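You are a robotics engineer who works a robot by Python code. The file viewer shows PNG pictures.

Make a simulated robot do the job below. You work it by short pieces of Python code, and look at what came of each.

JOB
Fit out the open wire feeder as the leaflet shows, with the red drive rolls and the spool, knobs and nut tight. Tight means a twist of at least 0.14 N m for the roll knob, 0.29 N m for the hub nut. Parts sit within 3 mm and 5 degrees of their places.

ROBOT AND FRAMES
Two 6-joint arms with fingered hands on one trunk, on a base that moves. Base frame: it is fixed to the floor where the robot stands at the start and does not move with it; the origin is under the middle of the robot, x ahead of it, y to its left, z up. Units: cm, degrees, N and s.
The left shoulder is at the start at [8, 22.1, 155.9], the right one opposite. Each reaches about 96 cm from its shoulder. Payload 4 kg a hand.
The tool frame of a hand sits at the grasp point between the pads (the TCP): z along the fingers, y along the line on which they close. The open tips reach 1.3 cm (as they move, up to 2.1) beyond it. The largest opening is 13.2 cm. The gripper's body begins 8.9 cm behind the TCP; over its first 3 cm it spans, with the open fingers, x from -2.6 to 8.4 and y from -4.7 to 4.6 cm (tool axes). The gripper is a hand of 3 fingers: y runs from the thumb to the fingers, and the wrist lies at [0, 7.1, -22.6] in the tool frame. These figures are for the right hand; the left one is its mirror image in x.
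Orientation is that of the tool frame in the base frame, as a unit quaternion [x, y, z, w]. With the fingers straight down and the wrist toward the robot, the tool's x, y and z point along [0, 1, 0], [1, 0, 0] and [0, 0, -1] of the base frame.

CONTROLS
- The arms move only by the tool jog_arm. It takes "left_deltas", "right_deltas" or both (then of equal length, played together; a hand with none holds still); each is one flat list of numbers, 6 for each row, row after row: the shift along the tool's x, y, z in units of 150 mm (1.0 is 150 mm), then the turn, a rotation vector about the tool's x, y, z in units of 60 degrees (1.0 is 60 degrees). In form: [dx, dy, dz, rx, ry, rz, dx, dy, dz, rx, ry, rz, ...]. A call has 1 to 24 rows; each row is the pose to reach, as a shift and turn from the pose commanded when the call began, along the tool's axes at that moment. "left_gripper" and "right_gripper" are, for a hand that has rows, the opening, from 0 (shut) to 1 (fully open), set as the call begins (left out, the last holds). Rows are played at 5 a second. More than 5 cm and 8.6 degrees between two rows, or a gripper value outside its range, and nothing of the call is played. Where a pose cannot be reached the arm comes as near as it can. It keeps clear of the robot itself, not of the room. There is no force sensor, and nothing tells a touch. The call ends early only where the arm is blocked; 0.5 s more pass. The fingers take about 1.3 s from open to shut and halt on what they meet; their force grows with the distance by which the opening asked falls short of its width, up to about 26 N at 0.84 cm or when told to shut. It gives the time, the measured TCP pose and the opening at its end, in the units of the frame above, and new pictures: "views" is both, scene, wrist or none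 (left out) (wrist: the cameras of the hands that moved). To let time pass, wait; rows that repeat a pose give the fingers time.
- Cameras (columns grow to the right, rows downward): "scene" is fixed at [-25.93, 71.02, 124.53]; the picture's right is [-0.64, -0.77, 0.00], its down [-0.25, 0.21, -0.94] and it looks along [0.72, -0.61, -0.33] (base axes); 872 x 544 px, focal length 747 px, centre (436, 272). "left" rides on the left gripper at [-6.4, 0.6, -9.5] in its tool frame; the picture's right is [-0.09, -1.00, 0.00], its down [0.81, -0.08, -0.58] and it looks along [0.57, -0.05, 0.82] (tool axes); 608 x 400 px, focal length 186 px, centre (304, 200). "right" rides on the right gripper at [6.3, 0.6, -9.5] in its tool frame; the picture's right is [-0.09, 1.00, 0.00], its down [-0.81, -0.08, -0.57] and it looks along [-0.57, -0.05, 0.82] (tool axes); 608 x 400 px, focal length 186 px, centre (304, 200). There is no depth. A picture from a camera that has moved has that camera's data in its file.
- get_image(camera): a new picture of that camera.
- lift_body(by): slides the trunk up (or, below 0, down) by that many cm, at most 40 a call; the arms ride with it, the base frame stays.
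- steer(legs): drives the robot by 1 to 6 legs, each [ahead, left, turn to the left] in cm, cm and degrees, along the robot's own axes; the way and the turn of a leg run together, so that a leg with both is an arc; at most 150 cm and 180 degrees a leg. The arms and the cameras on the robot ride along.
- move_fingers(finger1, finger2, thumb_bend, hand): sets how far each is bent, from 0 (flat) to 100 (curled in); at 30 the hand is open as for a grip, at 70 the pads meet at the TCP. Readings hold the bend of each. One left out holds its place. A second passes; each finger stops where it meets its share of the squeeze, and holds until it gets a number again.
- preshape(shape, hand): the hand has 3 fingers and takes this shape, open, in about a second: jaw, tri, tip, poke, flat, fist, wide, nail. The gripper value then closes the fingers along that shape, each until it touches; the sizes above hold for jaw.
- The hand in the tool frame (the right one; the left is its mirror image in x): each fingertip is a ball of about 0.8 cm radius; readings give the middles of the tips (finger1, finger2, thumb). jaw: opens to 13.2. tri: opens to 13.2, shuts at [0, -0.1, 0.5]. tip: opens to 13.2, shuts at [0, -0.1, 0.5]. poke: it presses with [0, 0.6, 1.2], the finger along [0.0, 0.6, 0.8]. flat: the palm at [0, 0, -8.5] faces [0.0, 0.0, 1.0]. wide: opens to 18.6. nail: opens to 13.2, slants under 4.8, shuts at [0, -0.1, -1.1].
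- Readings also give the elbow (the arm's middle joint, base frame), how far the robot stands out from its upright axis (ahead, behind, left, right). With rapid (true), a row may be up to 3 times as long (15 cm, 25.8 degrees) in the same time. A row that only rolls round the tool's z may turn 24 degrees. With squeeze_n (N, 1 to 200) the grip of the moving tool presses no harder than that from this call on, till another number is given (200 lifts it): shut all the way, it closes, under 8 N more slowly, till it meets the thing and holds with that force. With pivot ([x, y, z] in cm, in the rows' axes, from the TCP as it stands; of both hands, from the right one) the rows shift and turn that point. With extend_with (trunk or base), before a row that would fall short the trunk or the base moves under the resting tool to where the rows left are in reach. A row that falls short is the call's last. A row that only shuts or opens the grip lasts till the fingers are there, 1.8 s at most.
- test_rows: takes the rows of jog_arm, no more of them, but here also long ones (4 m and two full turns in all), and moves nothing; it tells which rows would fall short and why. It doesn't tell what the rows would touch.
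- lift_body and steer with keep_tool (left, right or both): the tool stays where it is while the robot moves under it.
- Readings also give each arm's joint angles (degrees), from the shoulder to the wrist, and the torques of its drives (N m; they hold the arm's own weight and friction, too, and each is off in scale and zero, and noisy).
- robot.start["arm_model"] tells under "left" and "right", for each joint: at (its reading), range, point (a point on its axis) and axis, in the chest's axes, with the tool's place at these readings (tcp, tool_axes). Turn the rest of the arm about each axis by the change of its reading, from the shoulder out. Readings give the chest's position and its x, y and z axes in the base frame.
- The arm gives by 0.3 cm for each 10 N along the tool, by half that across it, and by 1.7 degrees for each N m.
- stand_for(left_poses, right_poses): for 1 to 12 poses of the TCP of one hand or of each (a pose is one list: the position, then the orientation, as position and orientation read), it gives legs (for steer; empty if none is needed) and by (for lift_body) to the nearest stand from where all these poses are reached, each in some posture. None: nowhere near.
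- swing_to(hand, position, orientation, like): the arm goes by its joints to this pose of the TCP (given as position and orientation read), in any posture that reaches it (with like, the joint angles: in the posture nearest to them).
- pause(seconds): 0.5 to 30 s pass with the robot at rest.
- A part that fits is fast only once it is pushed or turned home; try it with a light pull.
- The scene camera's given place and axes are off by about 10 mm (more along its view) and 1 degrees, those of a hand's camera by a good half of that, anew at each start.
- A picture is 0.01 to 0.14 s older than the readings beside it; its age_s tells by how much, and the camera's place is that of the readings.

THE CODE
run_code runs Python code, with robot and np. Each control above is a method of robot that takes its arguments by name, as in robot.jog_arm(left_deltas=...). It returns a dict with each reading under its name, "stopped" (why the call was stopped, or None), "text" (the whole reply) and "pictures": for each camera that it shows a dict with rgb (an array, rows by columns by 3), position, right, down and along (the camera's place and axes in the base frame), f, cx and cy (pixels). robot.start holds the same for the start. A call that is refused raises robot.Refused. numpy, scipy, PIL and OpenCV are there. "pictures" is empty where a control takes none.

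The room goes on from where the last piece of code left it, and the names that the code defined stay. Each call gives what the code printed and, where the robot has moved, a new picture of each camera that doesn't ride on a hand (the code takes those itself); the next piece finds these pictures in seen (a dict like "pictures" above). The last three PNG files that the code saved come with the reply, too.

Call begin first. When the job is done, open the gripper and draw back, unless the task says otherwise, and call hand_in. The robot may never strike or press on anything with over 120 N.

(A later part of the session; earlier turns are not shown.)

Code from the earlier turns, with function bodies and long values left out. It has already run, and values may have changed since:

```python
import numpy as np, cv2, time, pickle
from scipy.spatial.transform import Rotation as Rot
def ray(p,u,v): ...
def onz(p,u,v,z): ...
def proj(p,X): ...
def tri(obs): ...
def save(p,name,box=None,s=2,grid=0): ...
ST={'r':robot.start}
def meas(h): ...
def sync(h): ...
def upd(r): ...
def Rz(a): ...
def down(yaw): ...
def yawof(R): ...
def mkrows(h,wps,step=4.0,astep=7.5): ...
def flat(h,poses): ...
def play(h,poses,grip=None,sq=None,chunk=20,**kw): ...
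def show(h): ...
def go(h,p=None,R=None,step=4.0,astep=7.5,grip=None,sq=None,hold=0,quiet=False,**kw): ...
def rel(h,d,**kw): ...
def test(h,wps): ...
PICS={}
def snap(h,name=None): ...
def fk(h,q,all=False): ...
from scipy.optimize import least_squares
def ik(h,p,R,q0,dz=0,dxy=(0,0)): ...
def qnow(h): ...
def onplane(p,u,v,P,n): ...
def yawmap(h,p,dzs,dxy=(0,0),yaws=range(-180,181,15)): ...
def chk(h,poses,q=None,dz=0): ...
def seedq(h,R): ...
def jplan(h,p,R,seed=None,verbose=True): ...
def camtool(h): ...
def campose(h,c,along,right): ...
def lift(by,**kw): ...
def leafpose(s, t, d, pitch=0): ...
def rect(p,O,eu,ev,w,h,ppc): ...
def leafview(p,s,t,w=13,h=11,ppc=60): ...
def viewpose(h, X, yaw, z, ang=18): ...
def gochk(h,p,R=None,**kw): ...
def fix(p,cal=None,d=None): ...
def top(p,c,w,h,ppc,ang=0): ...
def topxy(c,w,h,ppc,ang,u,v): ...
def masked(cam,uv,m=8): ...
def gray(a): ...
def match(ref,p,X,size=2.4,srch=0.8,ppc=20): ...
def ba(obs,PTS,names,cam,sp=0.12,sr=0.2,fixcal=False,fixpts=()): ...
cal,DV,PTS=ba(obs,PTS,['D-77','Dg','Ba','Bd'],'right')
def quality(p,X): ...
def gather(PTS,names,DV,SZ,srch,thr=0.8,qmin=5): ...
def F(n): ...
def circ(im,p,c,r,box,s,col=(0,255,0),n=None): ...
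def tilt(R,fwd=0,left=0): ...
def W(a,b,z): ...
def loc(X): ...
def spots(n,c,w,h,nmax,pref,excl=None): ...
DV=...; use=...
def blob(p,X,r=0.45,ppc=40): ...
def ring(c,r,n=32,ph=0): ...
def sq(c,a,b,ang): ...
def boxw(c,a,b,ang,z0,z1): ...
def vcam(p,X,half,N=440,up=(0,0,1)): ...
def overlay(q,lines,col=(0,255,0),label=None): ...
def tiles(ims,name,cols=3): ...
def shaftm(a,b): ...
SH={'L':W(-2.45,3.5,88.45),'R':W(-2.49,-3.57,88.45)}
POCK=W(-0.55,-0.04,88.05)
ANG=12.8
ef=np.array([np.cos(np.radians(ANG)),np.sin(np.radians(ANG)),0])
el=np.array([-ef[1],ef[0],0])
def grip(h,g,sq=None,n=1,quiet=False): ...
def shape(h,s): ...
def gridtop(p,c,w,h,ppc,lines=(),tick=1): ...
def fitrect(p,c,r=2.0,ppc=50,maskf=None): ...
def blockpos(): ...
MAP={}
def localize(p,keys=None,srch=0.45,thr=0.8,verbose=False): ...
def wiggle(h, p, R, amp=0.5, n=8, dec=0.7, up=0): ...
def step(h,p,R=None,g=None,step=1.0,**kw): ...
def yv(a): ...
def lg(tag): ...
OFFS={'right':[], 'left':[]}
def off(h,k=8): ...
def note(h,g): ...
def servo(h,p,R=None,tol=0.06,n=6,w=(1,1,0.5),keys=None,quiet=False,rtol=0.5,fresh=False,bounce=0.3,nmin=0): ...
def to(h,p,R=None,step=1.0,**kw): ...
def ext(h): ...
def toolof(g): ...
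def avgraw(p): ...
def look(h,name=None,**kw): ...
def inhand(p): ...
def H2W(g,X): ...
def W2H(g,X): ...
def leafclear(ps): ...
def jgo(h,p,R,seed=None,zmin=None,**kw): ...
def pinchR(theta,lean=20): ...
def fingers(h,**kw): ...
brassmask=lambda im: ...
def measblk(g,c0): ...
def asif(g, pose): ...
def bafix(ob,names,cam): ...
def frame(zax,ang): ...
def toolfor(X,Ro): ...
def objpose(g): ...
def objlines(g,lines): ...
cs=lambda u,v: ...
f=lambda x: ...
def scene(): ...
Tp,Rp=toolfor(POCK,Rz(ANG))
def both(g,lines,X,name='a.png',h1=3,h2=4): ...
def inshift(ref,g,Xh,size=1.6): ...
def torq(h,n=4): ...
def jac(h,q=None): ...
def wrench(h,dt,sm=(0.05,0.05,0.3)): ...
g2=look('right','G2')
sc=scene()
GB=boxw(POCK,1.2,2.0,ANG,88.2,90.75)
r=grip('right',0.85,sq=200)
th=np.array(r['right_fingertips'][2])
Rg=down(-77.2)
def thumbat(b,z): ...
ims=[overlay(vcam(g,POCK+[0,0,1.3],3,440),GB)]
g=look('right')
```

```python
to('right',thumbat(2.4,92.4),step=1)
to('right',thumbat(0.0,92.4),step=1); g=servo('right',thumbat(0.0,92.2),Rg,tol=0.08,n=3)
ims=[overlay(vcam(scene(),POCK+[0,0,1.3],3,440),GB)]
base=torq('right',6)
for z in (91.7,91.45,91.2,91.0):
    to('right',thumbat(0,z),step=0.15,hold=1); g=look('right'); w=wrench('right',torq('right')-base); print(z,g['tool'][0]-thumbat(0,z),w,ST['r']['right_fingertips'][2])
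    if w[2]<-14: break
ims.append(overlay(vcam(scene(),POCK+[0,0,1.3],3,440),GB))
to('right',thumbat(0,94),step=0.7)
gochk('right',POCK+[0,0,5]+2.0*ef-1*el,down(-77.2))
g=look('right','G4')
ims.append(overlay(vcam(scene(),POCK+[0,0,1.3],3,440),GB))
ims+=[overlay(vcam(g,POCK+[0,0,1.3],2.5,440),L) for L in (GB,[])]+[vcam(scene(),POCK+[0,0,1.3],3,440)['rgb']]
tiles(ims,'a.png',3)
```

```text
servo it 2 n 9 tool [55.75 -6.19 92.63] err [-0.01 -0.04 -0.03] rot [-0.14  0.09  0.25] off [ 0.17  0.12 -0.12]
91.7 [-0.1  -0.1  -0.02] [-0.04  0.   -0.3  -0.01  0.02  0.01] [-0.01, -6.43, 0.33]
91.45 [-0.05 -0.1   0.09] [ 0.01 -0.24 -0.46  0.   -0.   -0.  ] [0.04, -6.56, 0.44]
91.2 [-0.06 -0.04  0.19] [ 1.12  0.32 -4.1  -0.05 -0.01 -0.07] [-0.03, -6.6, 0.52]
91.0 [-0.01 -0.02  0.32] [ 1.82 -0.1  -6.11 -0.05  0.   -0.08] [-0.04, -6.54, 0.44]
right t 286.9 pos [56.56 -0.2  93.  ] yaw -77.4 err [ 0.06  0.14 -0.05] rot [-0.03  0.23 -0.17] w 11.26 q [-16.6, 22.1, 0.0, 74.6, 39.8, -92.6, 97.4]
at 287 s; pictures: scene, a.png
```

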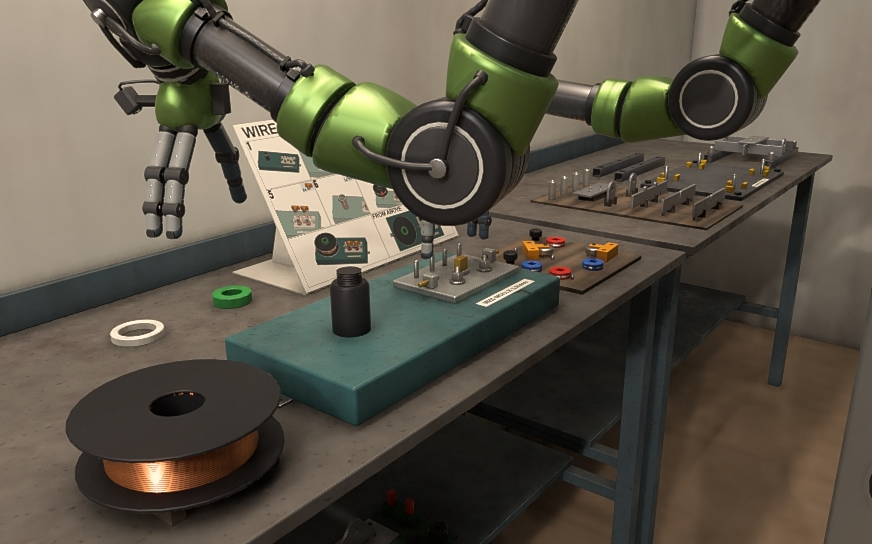

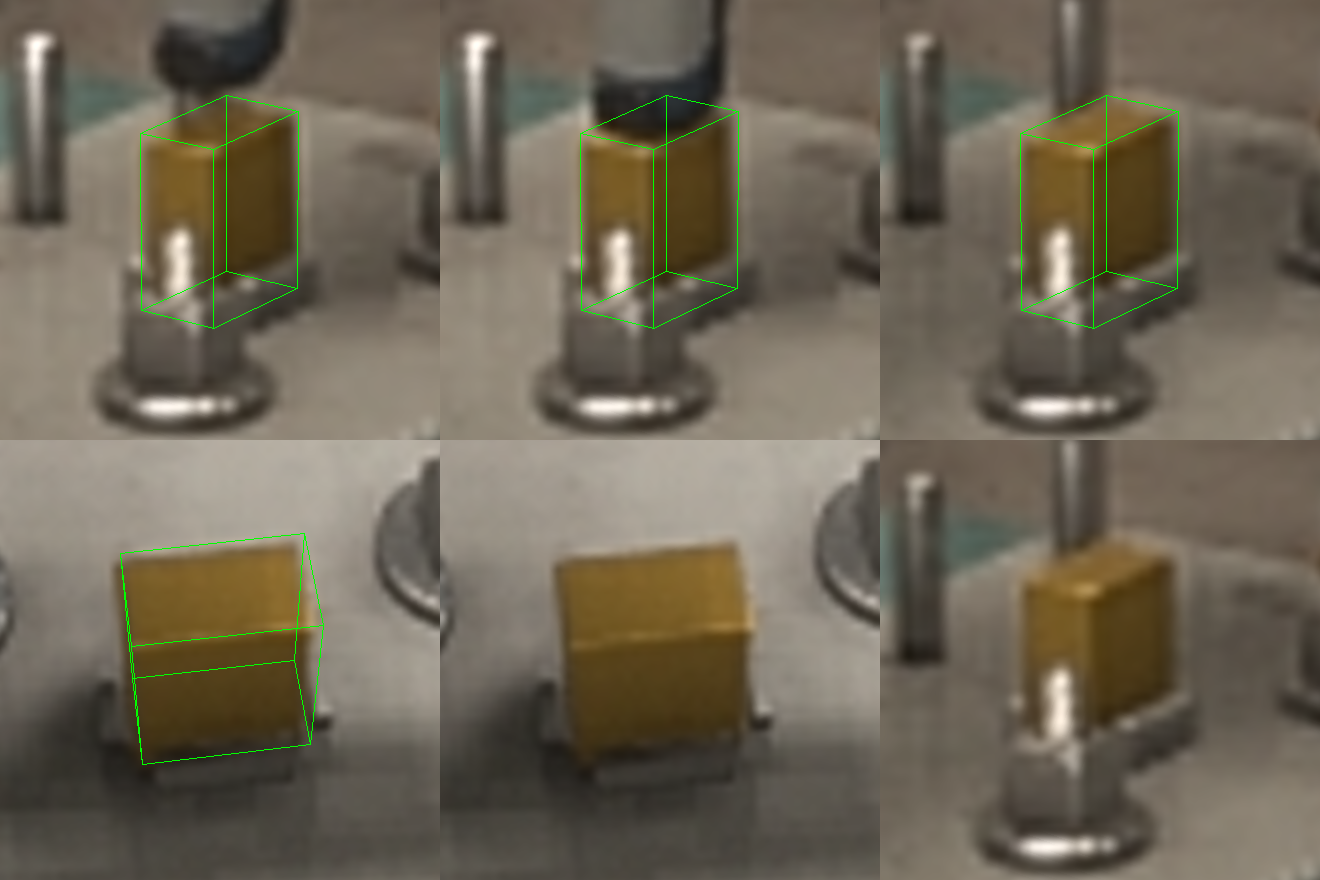

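```python
lib11=r'''
from scipy.ndimage import map_coordinates
from scipy.optimize import minimize
def samp(img,p,X):
    uv=proj(p,X)-0.5; return map_coordinates(img,[uv[...,1],uv[...,0]],order=1,mode='nearest')
def edgepts(img,p,P,N,rng=0.25,sign=-1,minc=15):
    """move each point P along its normal N to the strongest edge (sign -1: darker along N)"""
    s=np.linspace(-rng,rng,41); V=samp(img,p,P[:,None,:]+s[None,:,None]*N[:,None,:])
    from scipy.ndimage import gaussian_filter1d
    G=sign*gaussian_filter1d(V,2.0,axis=1,order=1,mode='nearest'); k=np.clip(G.argmax(1),2,38); out=[];ok=[]
    for i,j in enumerate(k):
        w=np.clip(G[i]-0.5*G[i,j],0,None)*(abs(np.arange(41)-j)<8); out.append((w@s)/max(w.sum(),1e-9)); ok.append(2<j<38 and np.ptp(V[i])>minc)
    return P+np.array(out)[:,None]*N,np.array(ok)
def fitsq(img,p,c,ang,a,b=None,sign=1,rng=0.2,sides=(0,1,2,3),fix_size=False):
    c=np.array(c,float); b=a if b is None else b
    for it in range(3):
        P=[];N=[];K=[]
        for k in sides:
            n=yv(ang+90*k); t=yv(ang+90*k+90); hw,hl=((a/2,b/2) if k%2==0 else (b/2,a/2))
            for u in np.linspace(-0.7,0.7,11): P.append(c+n*hw+t*u*hl); N.append(n); K.append(k)
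        Q,ok=edgepts(img,p,np.array(P),np.array(N),rng,sign); K=np.array(K)[ok]; Q=Q[ok]
        def f(x):
            th=np.radians(x[2]+90*K); return np.r_[(Q[:,0]-x[0])*np.cos(th)+(Q[:,1]-x[1])*np.sin(th)-np.where(K%2==0,x[3],x[4])/2,(x[3]-a)*(10 if fix_size else .02),(x[4]-b)*(10 if fix_size else .02)]
        s=least_squares(f,[c[0],c[1],ang,a,b],loss='soft_l1',f_scale=0.02); c[:2]=s.x[:2]; ang,a,b=s.x[2:]
    return c,round(ang,1),round(a,2),round(b,2),round(float(np.std(s.fun)),3)
def fitcirc(img,p,c,r,sign=-1,rng=0.25,arc=(0,360),fix_size=False,minc=15):
    c=np.array(c,float)
    for it in range(3):
        N=np.array([yv(t) for t in np.linspace(*arc,60)]); Q,ok=edgepts(img,p,c+r*N,N,rng,sign,minc); Q=Q[ok]
        s=least_squares(lambda x:np.r_[np.hypot(Q[:,0]-x[0],Q[:,1]-x[1])-x[2],(x[2]-r)*(10 if fix_size else 0.01)],[c[0],c[1],r],loss='cauchy',f_scale=0.03); c[:2]=s.x[:2]; r=s.x[2]
    return c,round(r,3),round(float(np.median(abs(s.fun))),3),len(Q)
def redch(p): a=p['rgb'].astype(np.float32); return a[...,0]-0.5*a[...,1]
'''
open('lib11.py','w').write(lib11); exec(lib11)
for k,vs in (('red1',['Bd','Be','Bc','Dg']),('red2',['Ba','Bb','blk1','blk3'])):
    for n in vs:
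        p=F(n) if n in DV else PICS[n]
        if quality(p,use[k])>0: print(k,n,fitsq(redch(p),p,use[k],6,1.25),fitcirc(redch(p),p,use[k],1.85))
for k in 'LR':
    sm=boxw(SH[k],1.15,1.15,ANG,88.5,89.55)+[ring(SH[k]*[1,1,0]+[0,0,88.5],1.2),ring(SH[k]*[1,1,0]+[0,0,90.65],0.25)]
    tiles([overlay(vcam(p,SH[k]+[0,0,.8],1.8,440),sm) for p in (PICS['G3'],PICS['G4'],F('Ta'),F('Td'),F('Tb'),scene())],'sh%s.png'%k,3)
```

```text
red1 Bd (array([ 53.69, -21.91,  84.  ]), np.float64(7.4), np.float64(1.23), np.float64(1.24), 0.009) (array([ 53.69, -21.93,  84.  ]), np.float64(1.829), 0.01, 60)
red1 Be (array([ 53.76, -21.93,  84.  ]), np.float64(6.8), np.float64(1.22), np.float64(1.2), 0.006) (array([ 53.78, -21.97,  84.  ]), np.float64(1.826), 0.014, 60)
red1 Bc (array([ 53.75, -21.92,  84.  ]), np.float64(7.3), np.float64(1.23), np.float64(1.2), 0.015) (array([ 53.78, -21.94,  84.  ]), np.float64(1.831), 0.016, 60)
red1 Dg (array([ 53.75, -21.91,  84.  ]), np.float64(7.0), np.float64(1.2), np.float64(1.21), 0.015) (array([ 53.73, -21.82,  84.  ]), np.float64(1.845), 0.014, 60)
red2 Ba (array([ 66.68, -35.23,  84.  ]), np.float64(8.5), np.float64(1.26), np.float64(1.24), 0.008) (array([ 66.67, -35.16,  84.  ]), np.float64(1.84), 0.01, 60)
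red2 Bb (array([ 66.68, -35.21,  84.  ]), np.float64(8.5), np.float64(1.23), np.float64(1.23), 0.005) (array([ 66.67, -35.19,  84.  ]), np.float64(1.812), 0.01, 60)
at 287 s; pictures: shL.png, shR.png
```

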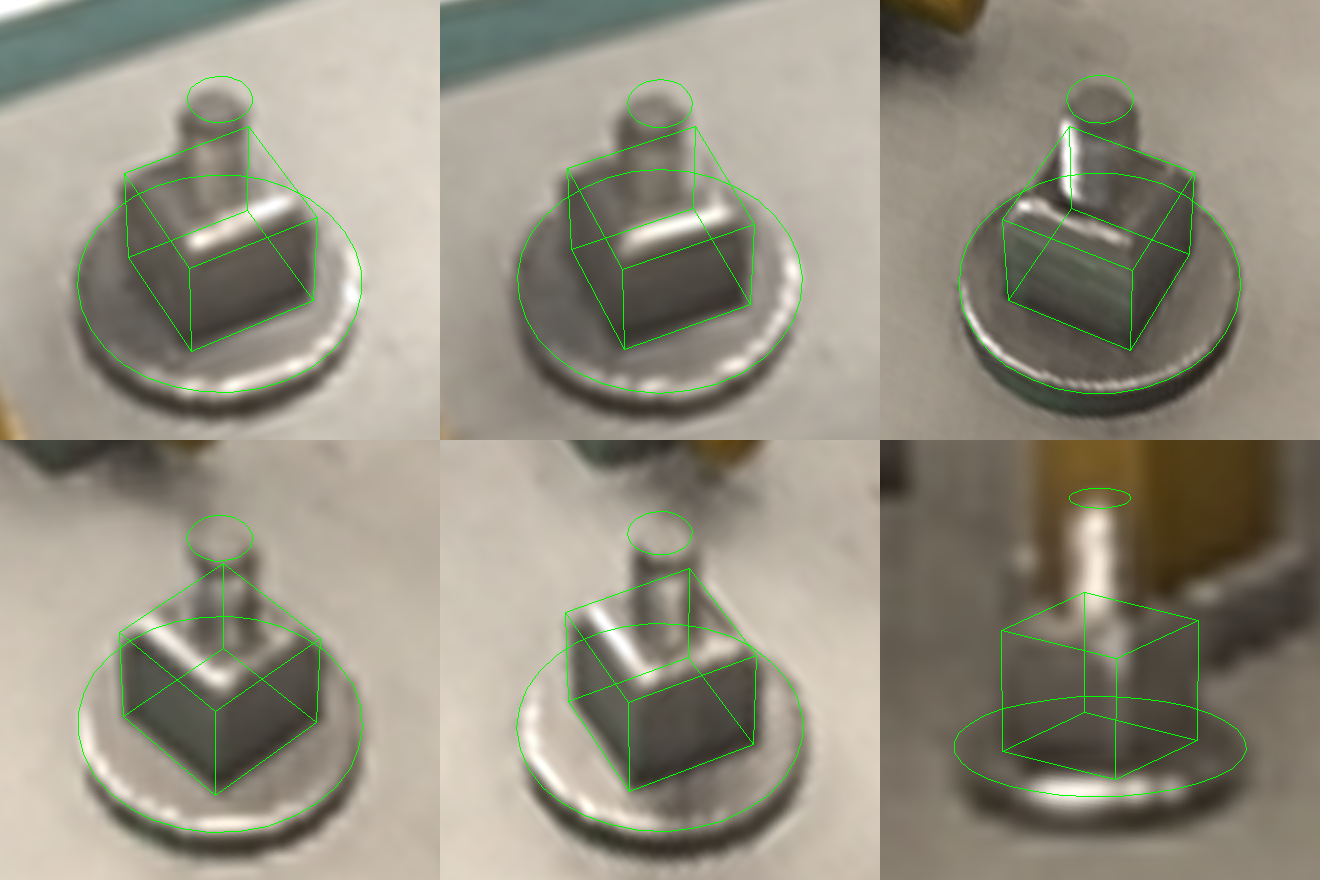

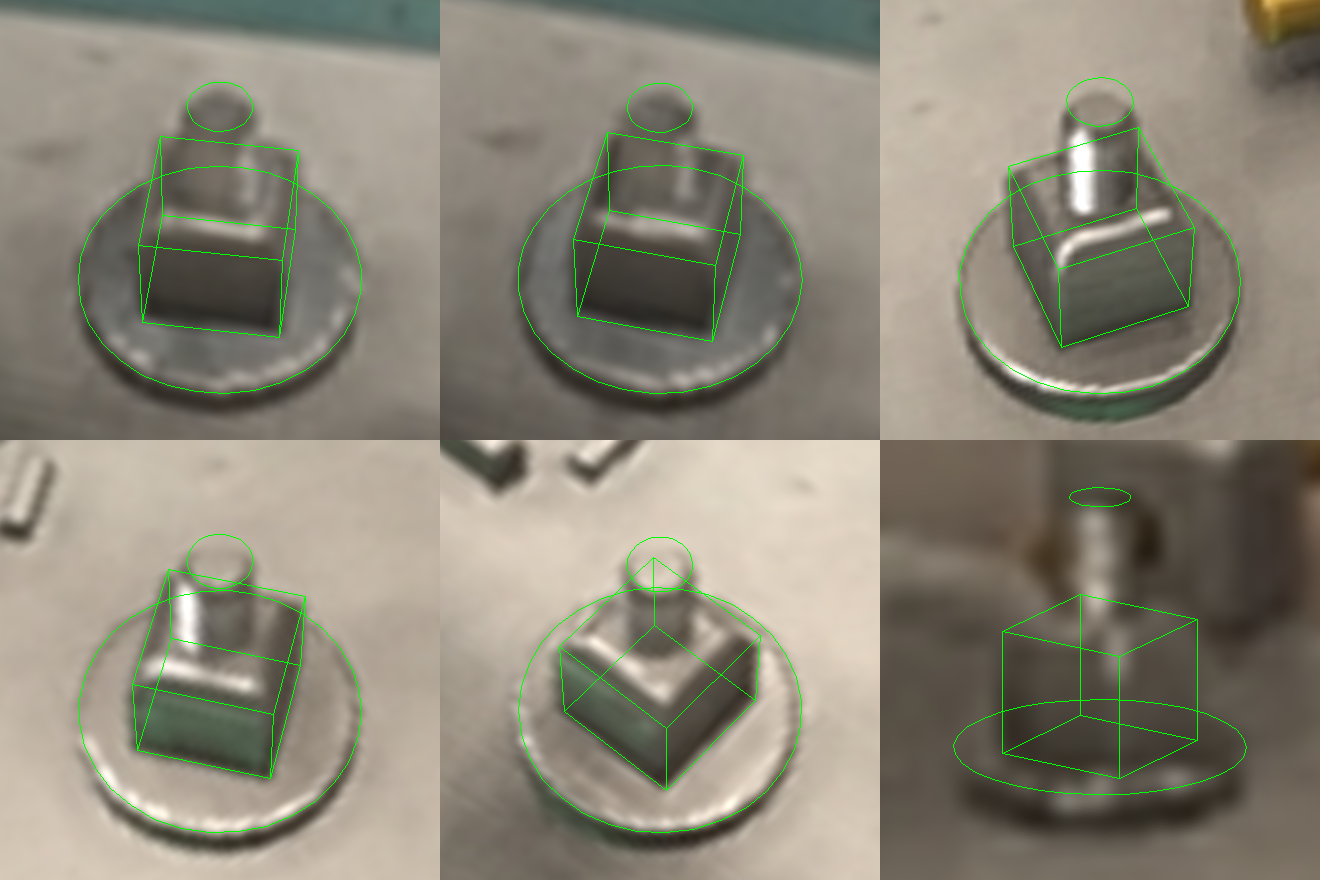

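```python
RED={'red1':(np.array([53.74,-21.92,84.0]),7.1),'red2':(np.array([66.68,-35.21,84.0]),8.5)}
for py in (-135,165):
    for k,s in (('red1','L'),('red2','R')):
        c,th=RED[k]; gy=py-ANG+th+(90 if py<0 else -90)
        print(k,py,gy)
        for p,y in ((c+[0,0,.15],gy),(c+[0,0,6],gy),(SH[s]+[0,0,1.4],py),(SH[s]+[0,0,6],py)):
            q,e=ik('right',p,down(y),seedq('right',down(y))); print('    ',q.round(0),round(e,2))
```

```text
red1 -135 -50.70000000000002
     [   6.   21.    0.   61.   29. -110.   48.] 0.0
     [   6.   18.    0.   74.   31. -115.   54.] 1.86
     [-28.   8.   0.  88.  13. -59. 160.] 0.0
     [-28.   9.   0.  95.  12. -66. 161.] 0.0
red2 -135 -49.30000000000001
     [ 16.  51.   0.  12.  21. -89.  28.] 4.15
     [ 16.  55.   0.  12.  21. -97.  30.] 2.09
     [-18.   6.   0.  91.  19. -62. 149.] 0.0
     [-18.   7.   0.  98.  18. -69. 152.] 0.0
red1 165 69.29999999999998
     [  -8.   18.    0.   66.  -35. -103.  -64.] 0.0
     [  -8.   16.    0.   78.  -37. -111.  -70.] 0.0
     [ -36.   11.    0.   84.  -32.  -71. -125.] 0.0
     [ -36.   12.    0.   91.  -31.  -78. -129.] 0.0
red2 165 70.69999999999999
     [  6.  49.   0.  12. -40. -73. -61.] 1.61
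     [  6.  45.   0.  30. -39. -87. -70.] 0.0
     [ -28.    8.    0.   89.  -28.  -68. -133.] 0.0
     [ -28.    8.    0.   96.  -27.  -74. -137.] 0.0
at 287 s; pictures: none, as the robot has not moved
```

```python
for k in ('red1','red2'): MAP.pop(k,None)
def addmap(k,X,vs,sz):
    MAP[k]=(np.array(X,float),[p for p in [(F(n) if n in DV else PICS[n]) for n in vs] if quality(p,np.array(X))>5],sz)
bl=lambda p:p['rgb'][...,2].astype(np.float32)-0.7*p['rgb'][...,0]
for k in ('blue1','blue2'):
    cs_=[fitsq(bl(F(n)),F(n),np.r_[PTS[k][:2],84.0],13,1.23)[0] for n in ('Bd','Be','Bc')]; print(k,np.array(cs_)); addmap(k,np.mean(cs_,0),['Ba','Bb','Bc','Bd','Be','De','Df'],2.2)
def lev(R,deg=1.5):  # lean so that thumb and finger tips are level
    return R*Rot.from_rotvec([-np.radians(deg),0,0])
print(lev(down(0)).apply([[0,-2.6,.35],[1.2,2.3,.5]]))
c,th=RED['red1']; PY=-150; gy=PY-ANG+th+90; Rg=lev(down(gy))
gochk('right',(55,-12,95),down(-77),grip=5.0/13.2)
gochk('right',c+[0,0,5],Rg)
g=look('right'); print(g['n'],g['tool'][0])
print(fitsq(redch(g),g,c,th,1.23),fitcirc(redch(g),g,c,1.83))
save(g,'r.png')
```

```text
blue1 [[ 59.25 -20.73  84.  ]
 [ 59.28 -20.77  84.  ]
 [ 59.28 -20.75  84.  ]]
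blue2 [[ 53.05 -29.85  84.  ]
 [ 53.1  -29.83  84.  ]
 [ 53.1  -29.85  84.  ]]
[[-2.59  0.   -0.42]
 [ 2.31  1.2  -0.44]]
right t 288.1 pos [ 55.19 -12.25  94.87] yaw -76.9 err [ 0.19 -0.25 -0.13] rot [ 0.25 -0.2   0.1 ] w 5.39 q [-3.4, 16.4, 0.0, 85.9, 41.4, -105.4, 90.5]
right t 289.4 pos [ 53.92 -21.86  88.91] yaw -65.5 err [ 0.18  0.06 -0.09] rot [-0.04  0.08  0.18] w 4.98 q [6.9, 16.5, 0.0, 76.4, 34.9, -111.3, 66.2]
5 [ 53.81 -21.89  88.95]
(array([ 53.77, -21.92,  84.  ]), np.float64(7.1), np.float64(1.24), np.float64(1.23), 0.012) (array([ 53.81, -21.88,  84.  ]), np.float64(1.83), 0.014, 60)
at 289 s; pictures: scene, r.png
```

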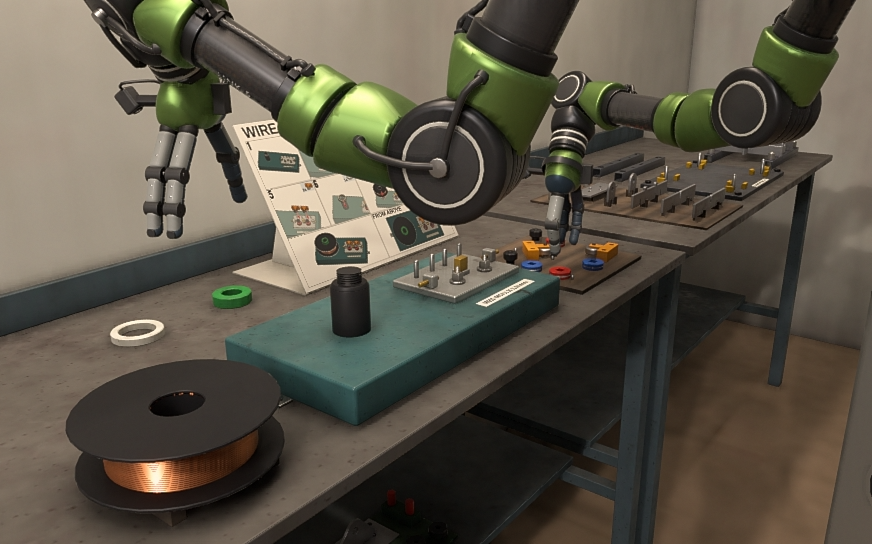

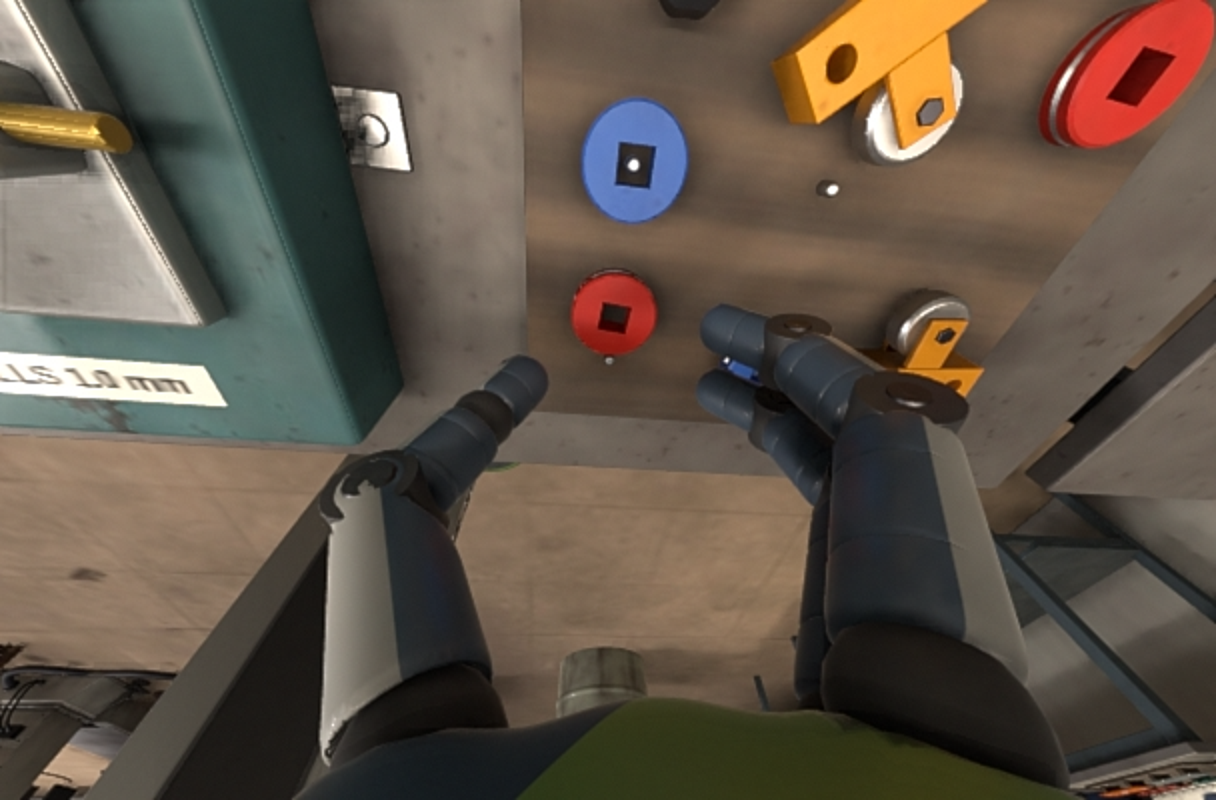

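```python
c=np.array([53.76,-21.92,84.0]); T=c-0.15*yv(gy); T[2]=84.12
OFFS['right']=[]; note('right',g)
to('right',T+[0,0,1.6],step=1.2); g=servo('right',T+[0,0,1.6],Rg,tol=0.08,n=3); base=torq('right')
to('right',T,step=0.5); g=servo('right',T,Rg,tol=0.06,w=(1,1,1),n=4); print(wrench('right',torq('right')-base))
print(fitsq(redch(g),g,c,th,1.23))
r=grip('right',3.6/13.2,sq=200)
r=grip('right',2.9/13.2)
g=look('right','roll1'); print(g['tool'][0],wrench('right',torq('right')-base)); print(fitsq(redch(g),g,c,th,1.23),fitcirc(redch(g),g,c,1.83))
ROLL=[ring([0,0,1.2],1.83),ring([0,0,0],1.83),sq([0,0,1.2],1.23,1.23,0)]
L=[Rz(th).apply(l)+c-[0,0,1.2] for l in ROLL]
both(g,L,c,h1=4,h2=5)
```

```text
servo it 2 n 3 tool [ 53.77 -21.7   85.77] err [0.07 0.08 0.05] rot [-0.07  0.08  0.15] off [ 0.12  0.14 -0.05]
servo it 4 n 2 tool [ 53.69 -21.73  84.24] err [-0.01  0.06  0.12] rot [ 0.18 -0.15  0.04] off [0.11 0.21 0.04]
[ 1.17 -0.16 -4.68 -0.04 -0.01  0.01]
(array([ 53.72, -21.91,  84.  ]), np.float64(6.6), np.float64(1.24), np.float64(1.24), 0.007)
right g 0.273 w 3.29 bend [58.0, 58.0, 61.0] tips [[1.19, 2.72, 0.59], [-1.26, 2.68, 0.63], [0.01, -2.62, 0.47]]
right g 0.22 w 3.14 bend [61.0, 60.0, 61.0] tips [[1.19, 2.28, 0.5], [-1.24, 2.39, 0.48], [-0.07, -2.21, 0.24]]
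[ 53.74 -21.65  84.17] [ 0.02 -0.77 -3.55  0.01 -0.01 -0.03]
(array([ 53.72, -22.01,  84.  ]), np.float64(6.6), np.float64(1.25), np.float64(1.24), 0.007) (array([ 53.76, -21.93,  84.  ]), np.float64(1.824), 0.024, 60)
at 306 s; pictures: scene, a.png
```

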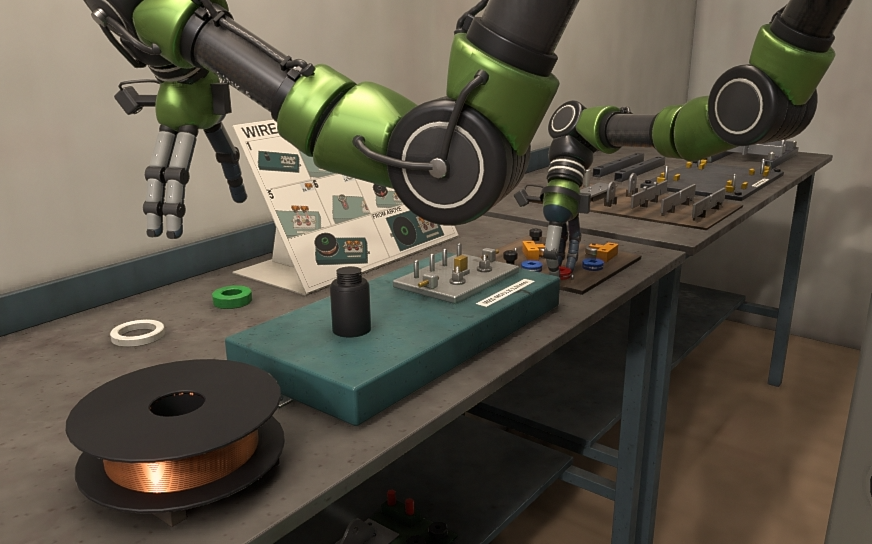

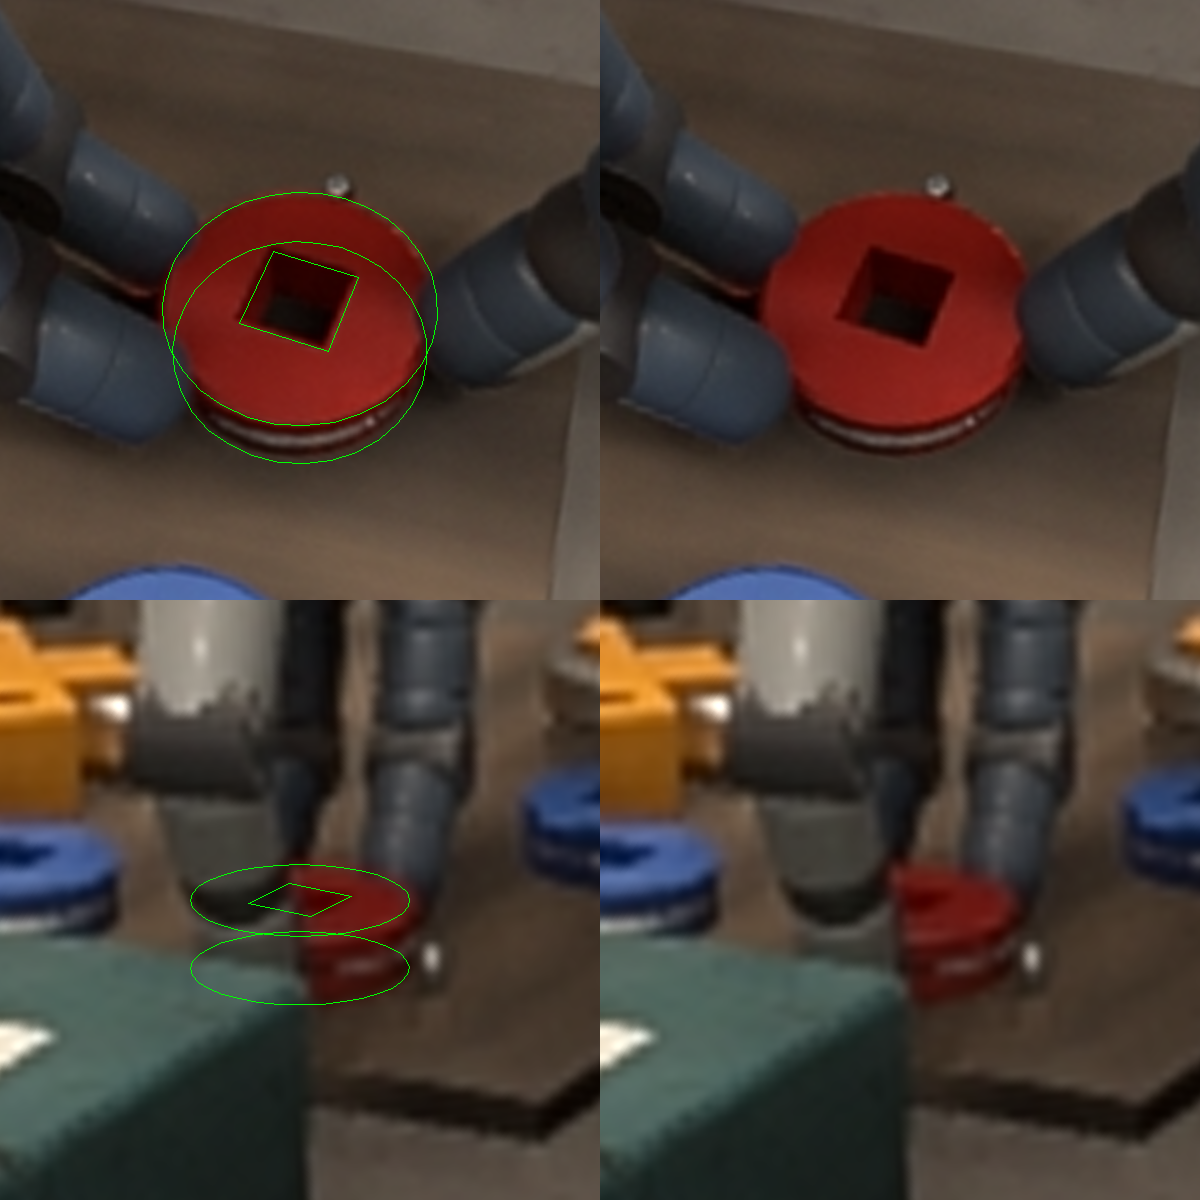

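```python
t0,Rg0=g['tool']
for dz in (0.8,1.6,4):
    rel('right',[0,0,dz],step=0.4 if dz<1 else 1.0,quiet=True); g=look('right'); q=asif(g,(t0,Rg0))
    print(ST['r']['right_fingertips'],ST['r']['right_gripper_width']); print('  ',fitsq(redch(q),q,c,th,1.23),fitcirc(redch(q),q,c,1.83))
sq_=fitsq(redch(q),q,c,th,1.23)
OBJ=(Rg0.inv().apply(sq_[0]-[0,0,1.1]-t0),Rg0.inv()*Rz(sq_[1]))
ROLL=[ring([0,0,1.1],1.83),ring([0,0,0],1.83),sq([0,0,1.1],1.23,1.23,0),sq([0,0,0],1.23,1.23,0)]
both(g,objlines(g,ROLL),objpose(g)[0]+[0,0,.6],h1=3.3,h2=4)
```

```text
[[1.19, 2.28, 0.5], [-1.24, 2.39, 0.48], [0.0, -2.35, 0.32]] 3.17
   (array([ 53.72, -21.99,  84.  ]), np.float64(6.5), np.float64(1.23), np.float64(1.24), 0.008) (array([ 53.77, -21.92,  84.  ]), np.float64(1.819), 0.015, 60)
[[1.19, 2.28, 0.5], [-1.24, 2.39, 0.48], [0.0, -2.35, 0.32]] 3.17
   (array([ 53.73, -21.98,  84.  ]), np.float64(6.4), np.float64(1.24), np.float64(1.25), 0.007) (array([ 53.77, -21.92,  84.  ]), np.float64(1.812), 0.017, 60)
[[1.19, 2.28, 0.5], [-1.24, 2.39, 0.48], [0.0, -2.35, 0.32]] 3.17
   (array([ 53.73, -21.99,  84.  ]), np.float64(6.6), np.float64(1.22), np.float64(1.24), 0.009) (array([ 53.75, -21.91,  84.  ]), np.float64(1.823), 0.037, 59)
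at 309 s; pictures: scene, a.png
```

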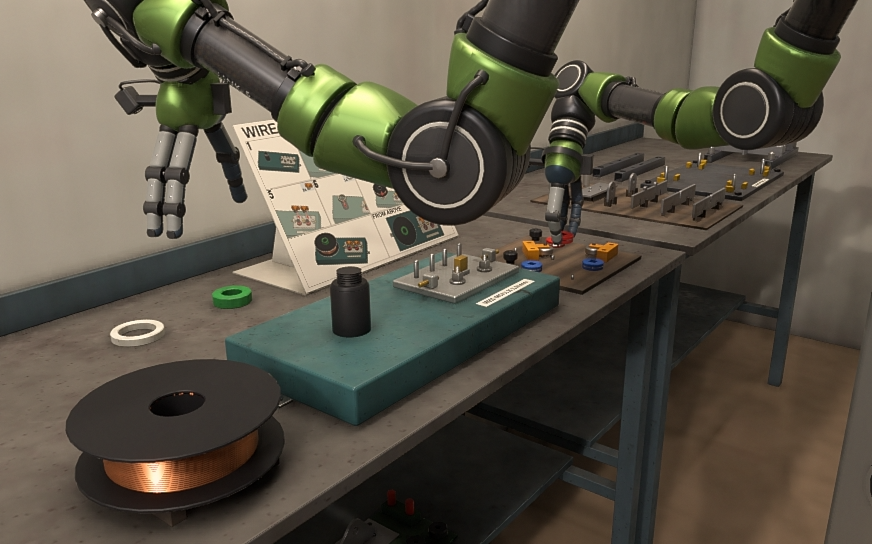

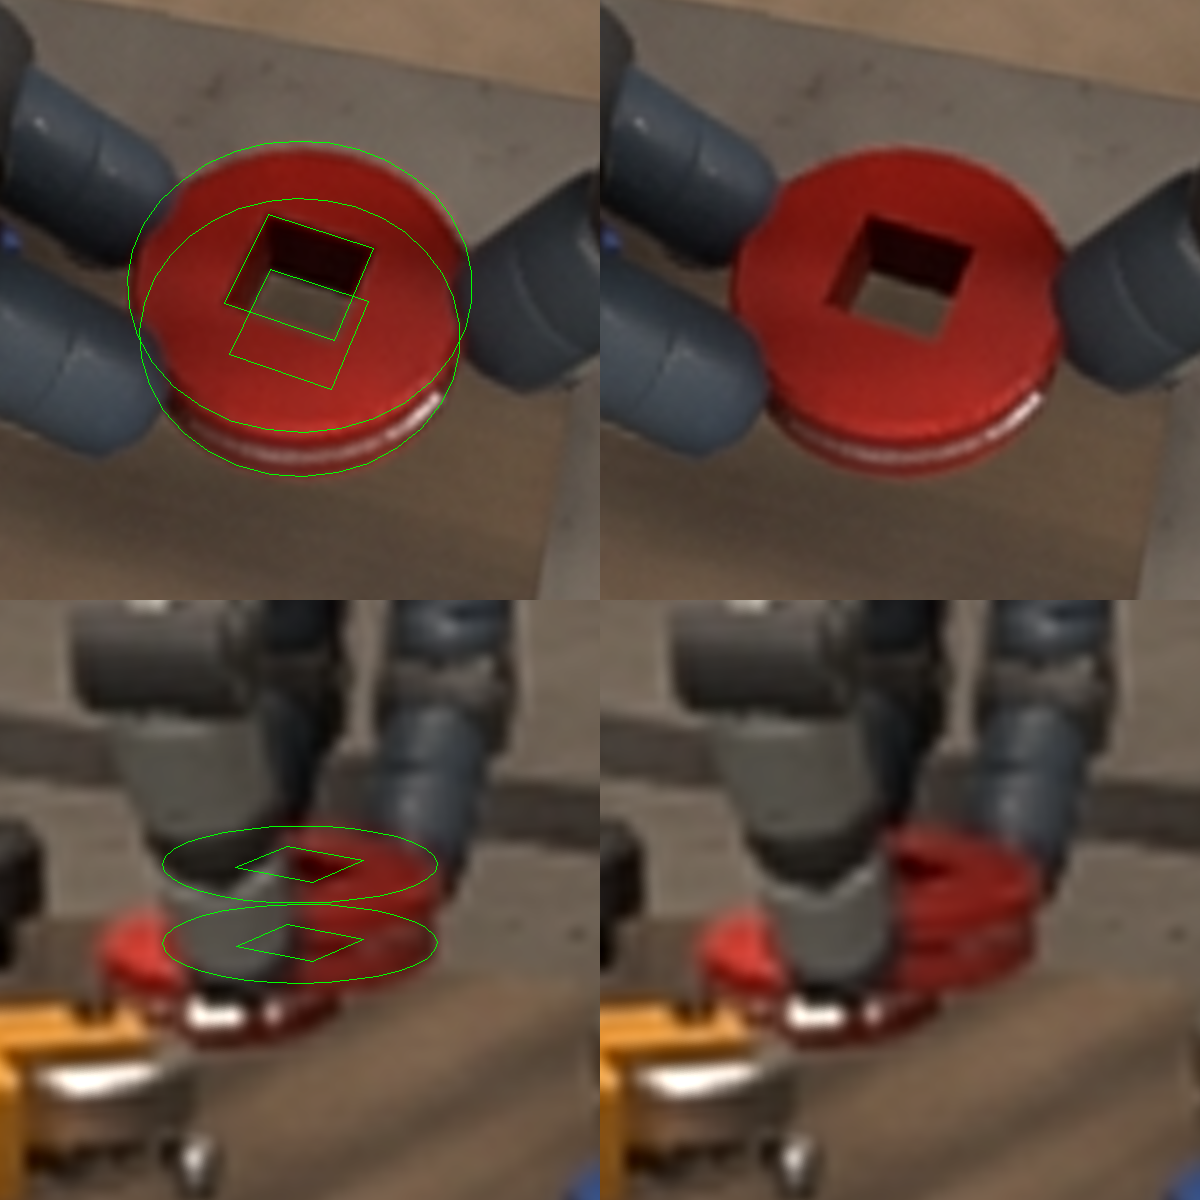

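```python
for k in SH: SH[k][2]=88.5
Tp,Rp=toolfor(SH['R'],Rz(ANG-90)); print(Tp,yawof(Rp))
gochk('right',(54,-17,95),tilt(down(-95)),step=2.5)
gochk('right',Tp+[0,0,5],Rp,step=2.5)
OFFS['right']=[]
g=servo('right',Tp+[0,0,2.7],Rp,tol=0.07,nmin=1,n=4)
def shaftm(k): return boxw(SH[k],1.15,1.15,ANG,88.5,89.55)+[ring(SH[k]*[1,1,0]+[0,0,90.55],0.25)]
q=asif(g,(t0,Rg0)); print(fitsq(redch(q),q,c,th,1.23))
to('right',Tp+[0,0,1.55],step=0.4)
g=servo('right',Tp+[0,0,1.55],Rp,tol=0.04,n=6,w=(1,1,0.3),bounce=0.2)
both(g,objlines(g,ROLL[2:])+shaftm('R')[1:2]+shaftm('R')[-1:],SH['R']+[0,0,2],h1=2.6,h2=4)
```

```text
[53.58 -3.66 89.77] -149.49869265297522
right t 310.2 pos [ 54.12 -16.96  95.  ] yaw -95.0 err [0.12 0.04 0.  ] rot [ 0.23 -0.01 -0.04] w 3.17 q [2.5, 11.5, 0.0, 93.1, 40.8, -99.4, 101.3]
right t 312.4 pos [53.77 -3.66 94.72] yaw -149.6 err [ 0.19 -0.   -0.05] rot [-0.03 -0.14 -0.09] w 3.0 q [-20.8, 7.6, 0.0, 97.9, 6.3, -67.6, 169.9]
servo it 4 n 5 tool [53.54 -3.57 92.54] err [-0.03  0.09  0.07] rot [-0.05 -0.12 -0.02] off [ 0.26  0.1  -0.11]
(array([ 53.73, -21.95,  84.  ]), np.float64(6.6), np.float64(1.17), np.float64(1.23), 0.057)
servo it 2 n 5 tool [53.59 -3.64 91.31] err [ 0.01  0.02 -0.02] rot [-0.03 -0.11  0.  ] off [ 0.22  0.14 -0.09]
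at 320 s; pictures: scene, a.png
```

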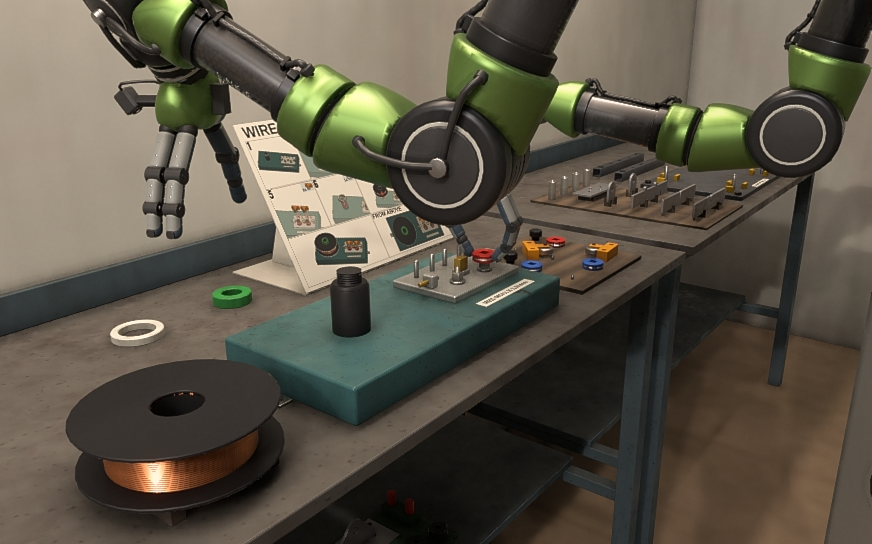

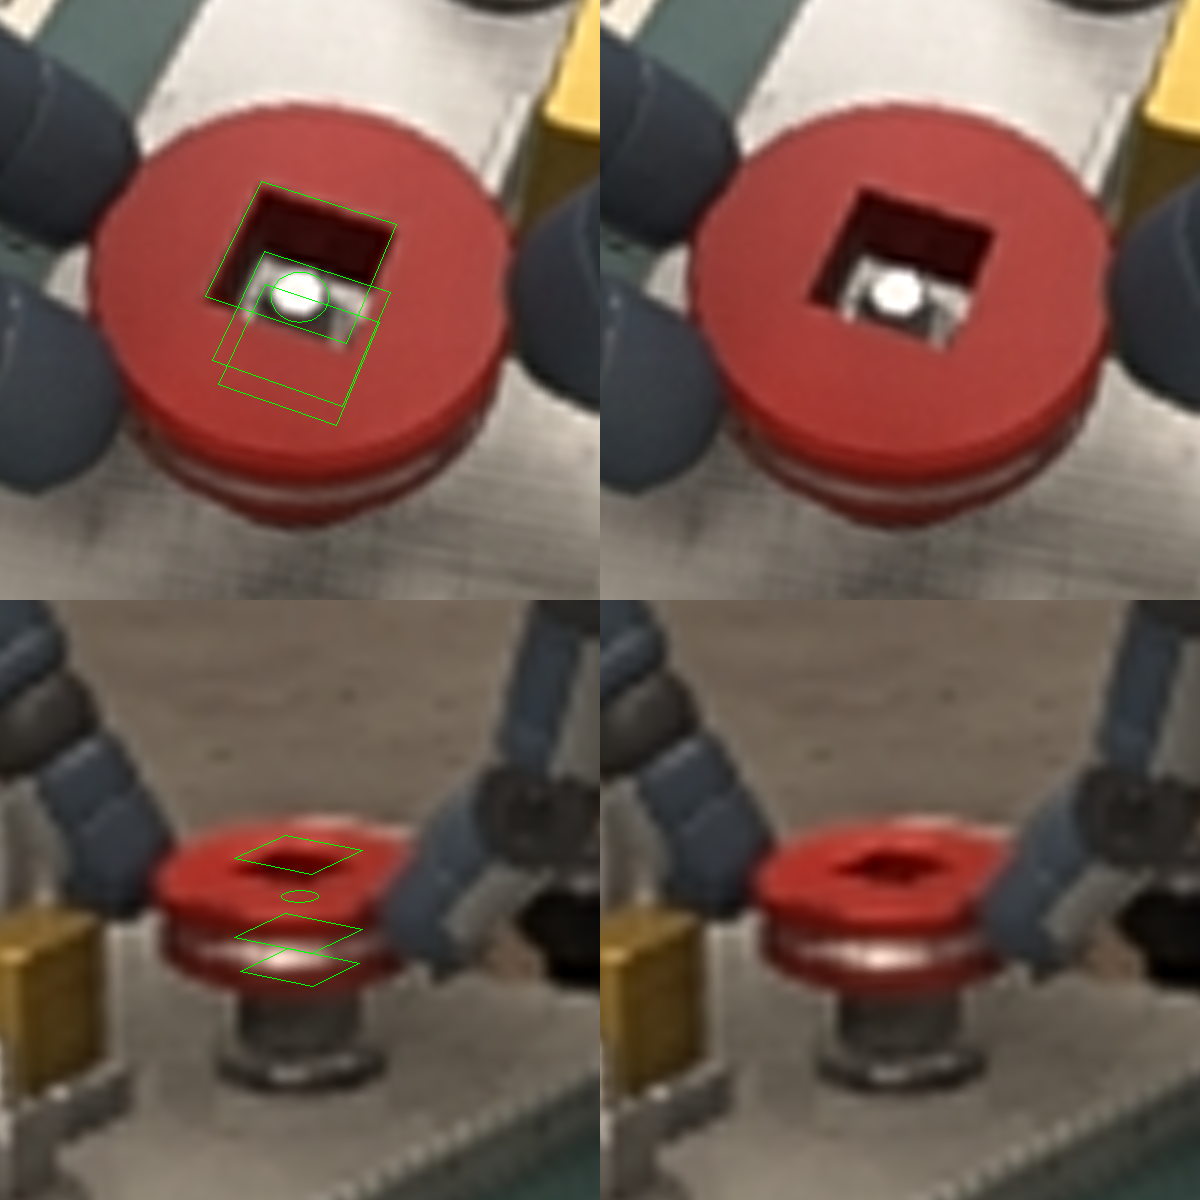

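```python
base=torq('right'); ref=g; Xh=W2H(g,objpose(g)[0]+[0,0,1.0])
for dz in (1.3,1.05,0.8,0.5,0.25,0.05):
    to('right',Tp+[0,0,dz],step=0.3,hold=1); g=look('right'); w=wrench('right',torq('right',3)-base)
    q=asif(g,(t0,Rg0))
    print(dz,'obj',objpose(g)[0]-SH['R'],'F',w[:3],fitcirc(redch(q),q,c,1.83)[0],ST['r']['right_fingertips'])
    if w[2]<-5: break
both(g,objlines(g,ROLL[:3])+shaftm('R')[1:2]+shaftm('R')[-1:],SH['R']+[0,0,1],h1=3,h2=4)
```

```text
1.3 obj [-0.03 -0.06  1.28] F [-0.09 -0.18  0.18] [ 53.89 -21.88  84.  ] [[1.19, 2.28, 0.5], [-1.22, 2.42, 0.52], [-0.02, -2.34, 0.38]]
1.05 obj [-0.03  0.02  1.11] F [-0.36  0.01  0.76] [ 53.89 -21.88  84.  ] [[1.19, 2.28, 0.5], [-1.22, 2.42, 0.52], [-0.02, -2.34, 0.38]]
0.8 obj [-0.06 -0.03  0.92] F [-0.22 -0.08 -0.17] [ 53.88 -21.88  84.  ] [[1.19, 2.28, 0.5], [-1.22, 2.42, 0.52], [-0.02, -2.34, 0.38]]
0.5 obj [0.01 0.01 0.52] F [1.02 0.19 0.15] [ 53.88 -21.89  84.  ] [[1.19, 2.28, 0.5], [-1.22, 2.42, 0.52], [-0.02, -2.34, 0.38]]
0.25 obj [0.02 0.01 0.26] F [ 1.52  0.5  -1.79] [ 53.87 -21.9   84.  ] [[1.19, 2.28, 0.5], [-1.22, 2.42, 0.52], [-0.02, -2.34, 0.38]]
0.05 obj [0.03 0.01 0.22] F [ 1.57  0.53 -3.56] [ 53.85 -21.91  84.  ] [[1.19, 2.28, 0.5], [-1.22, 2.42, 0.52], [-0.02, -2.34, 0.38]]
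at 335 s; pictures: scene, a.png
```

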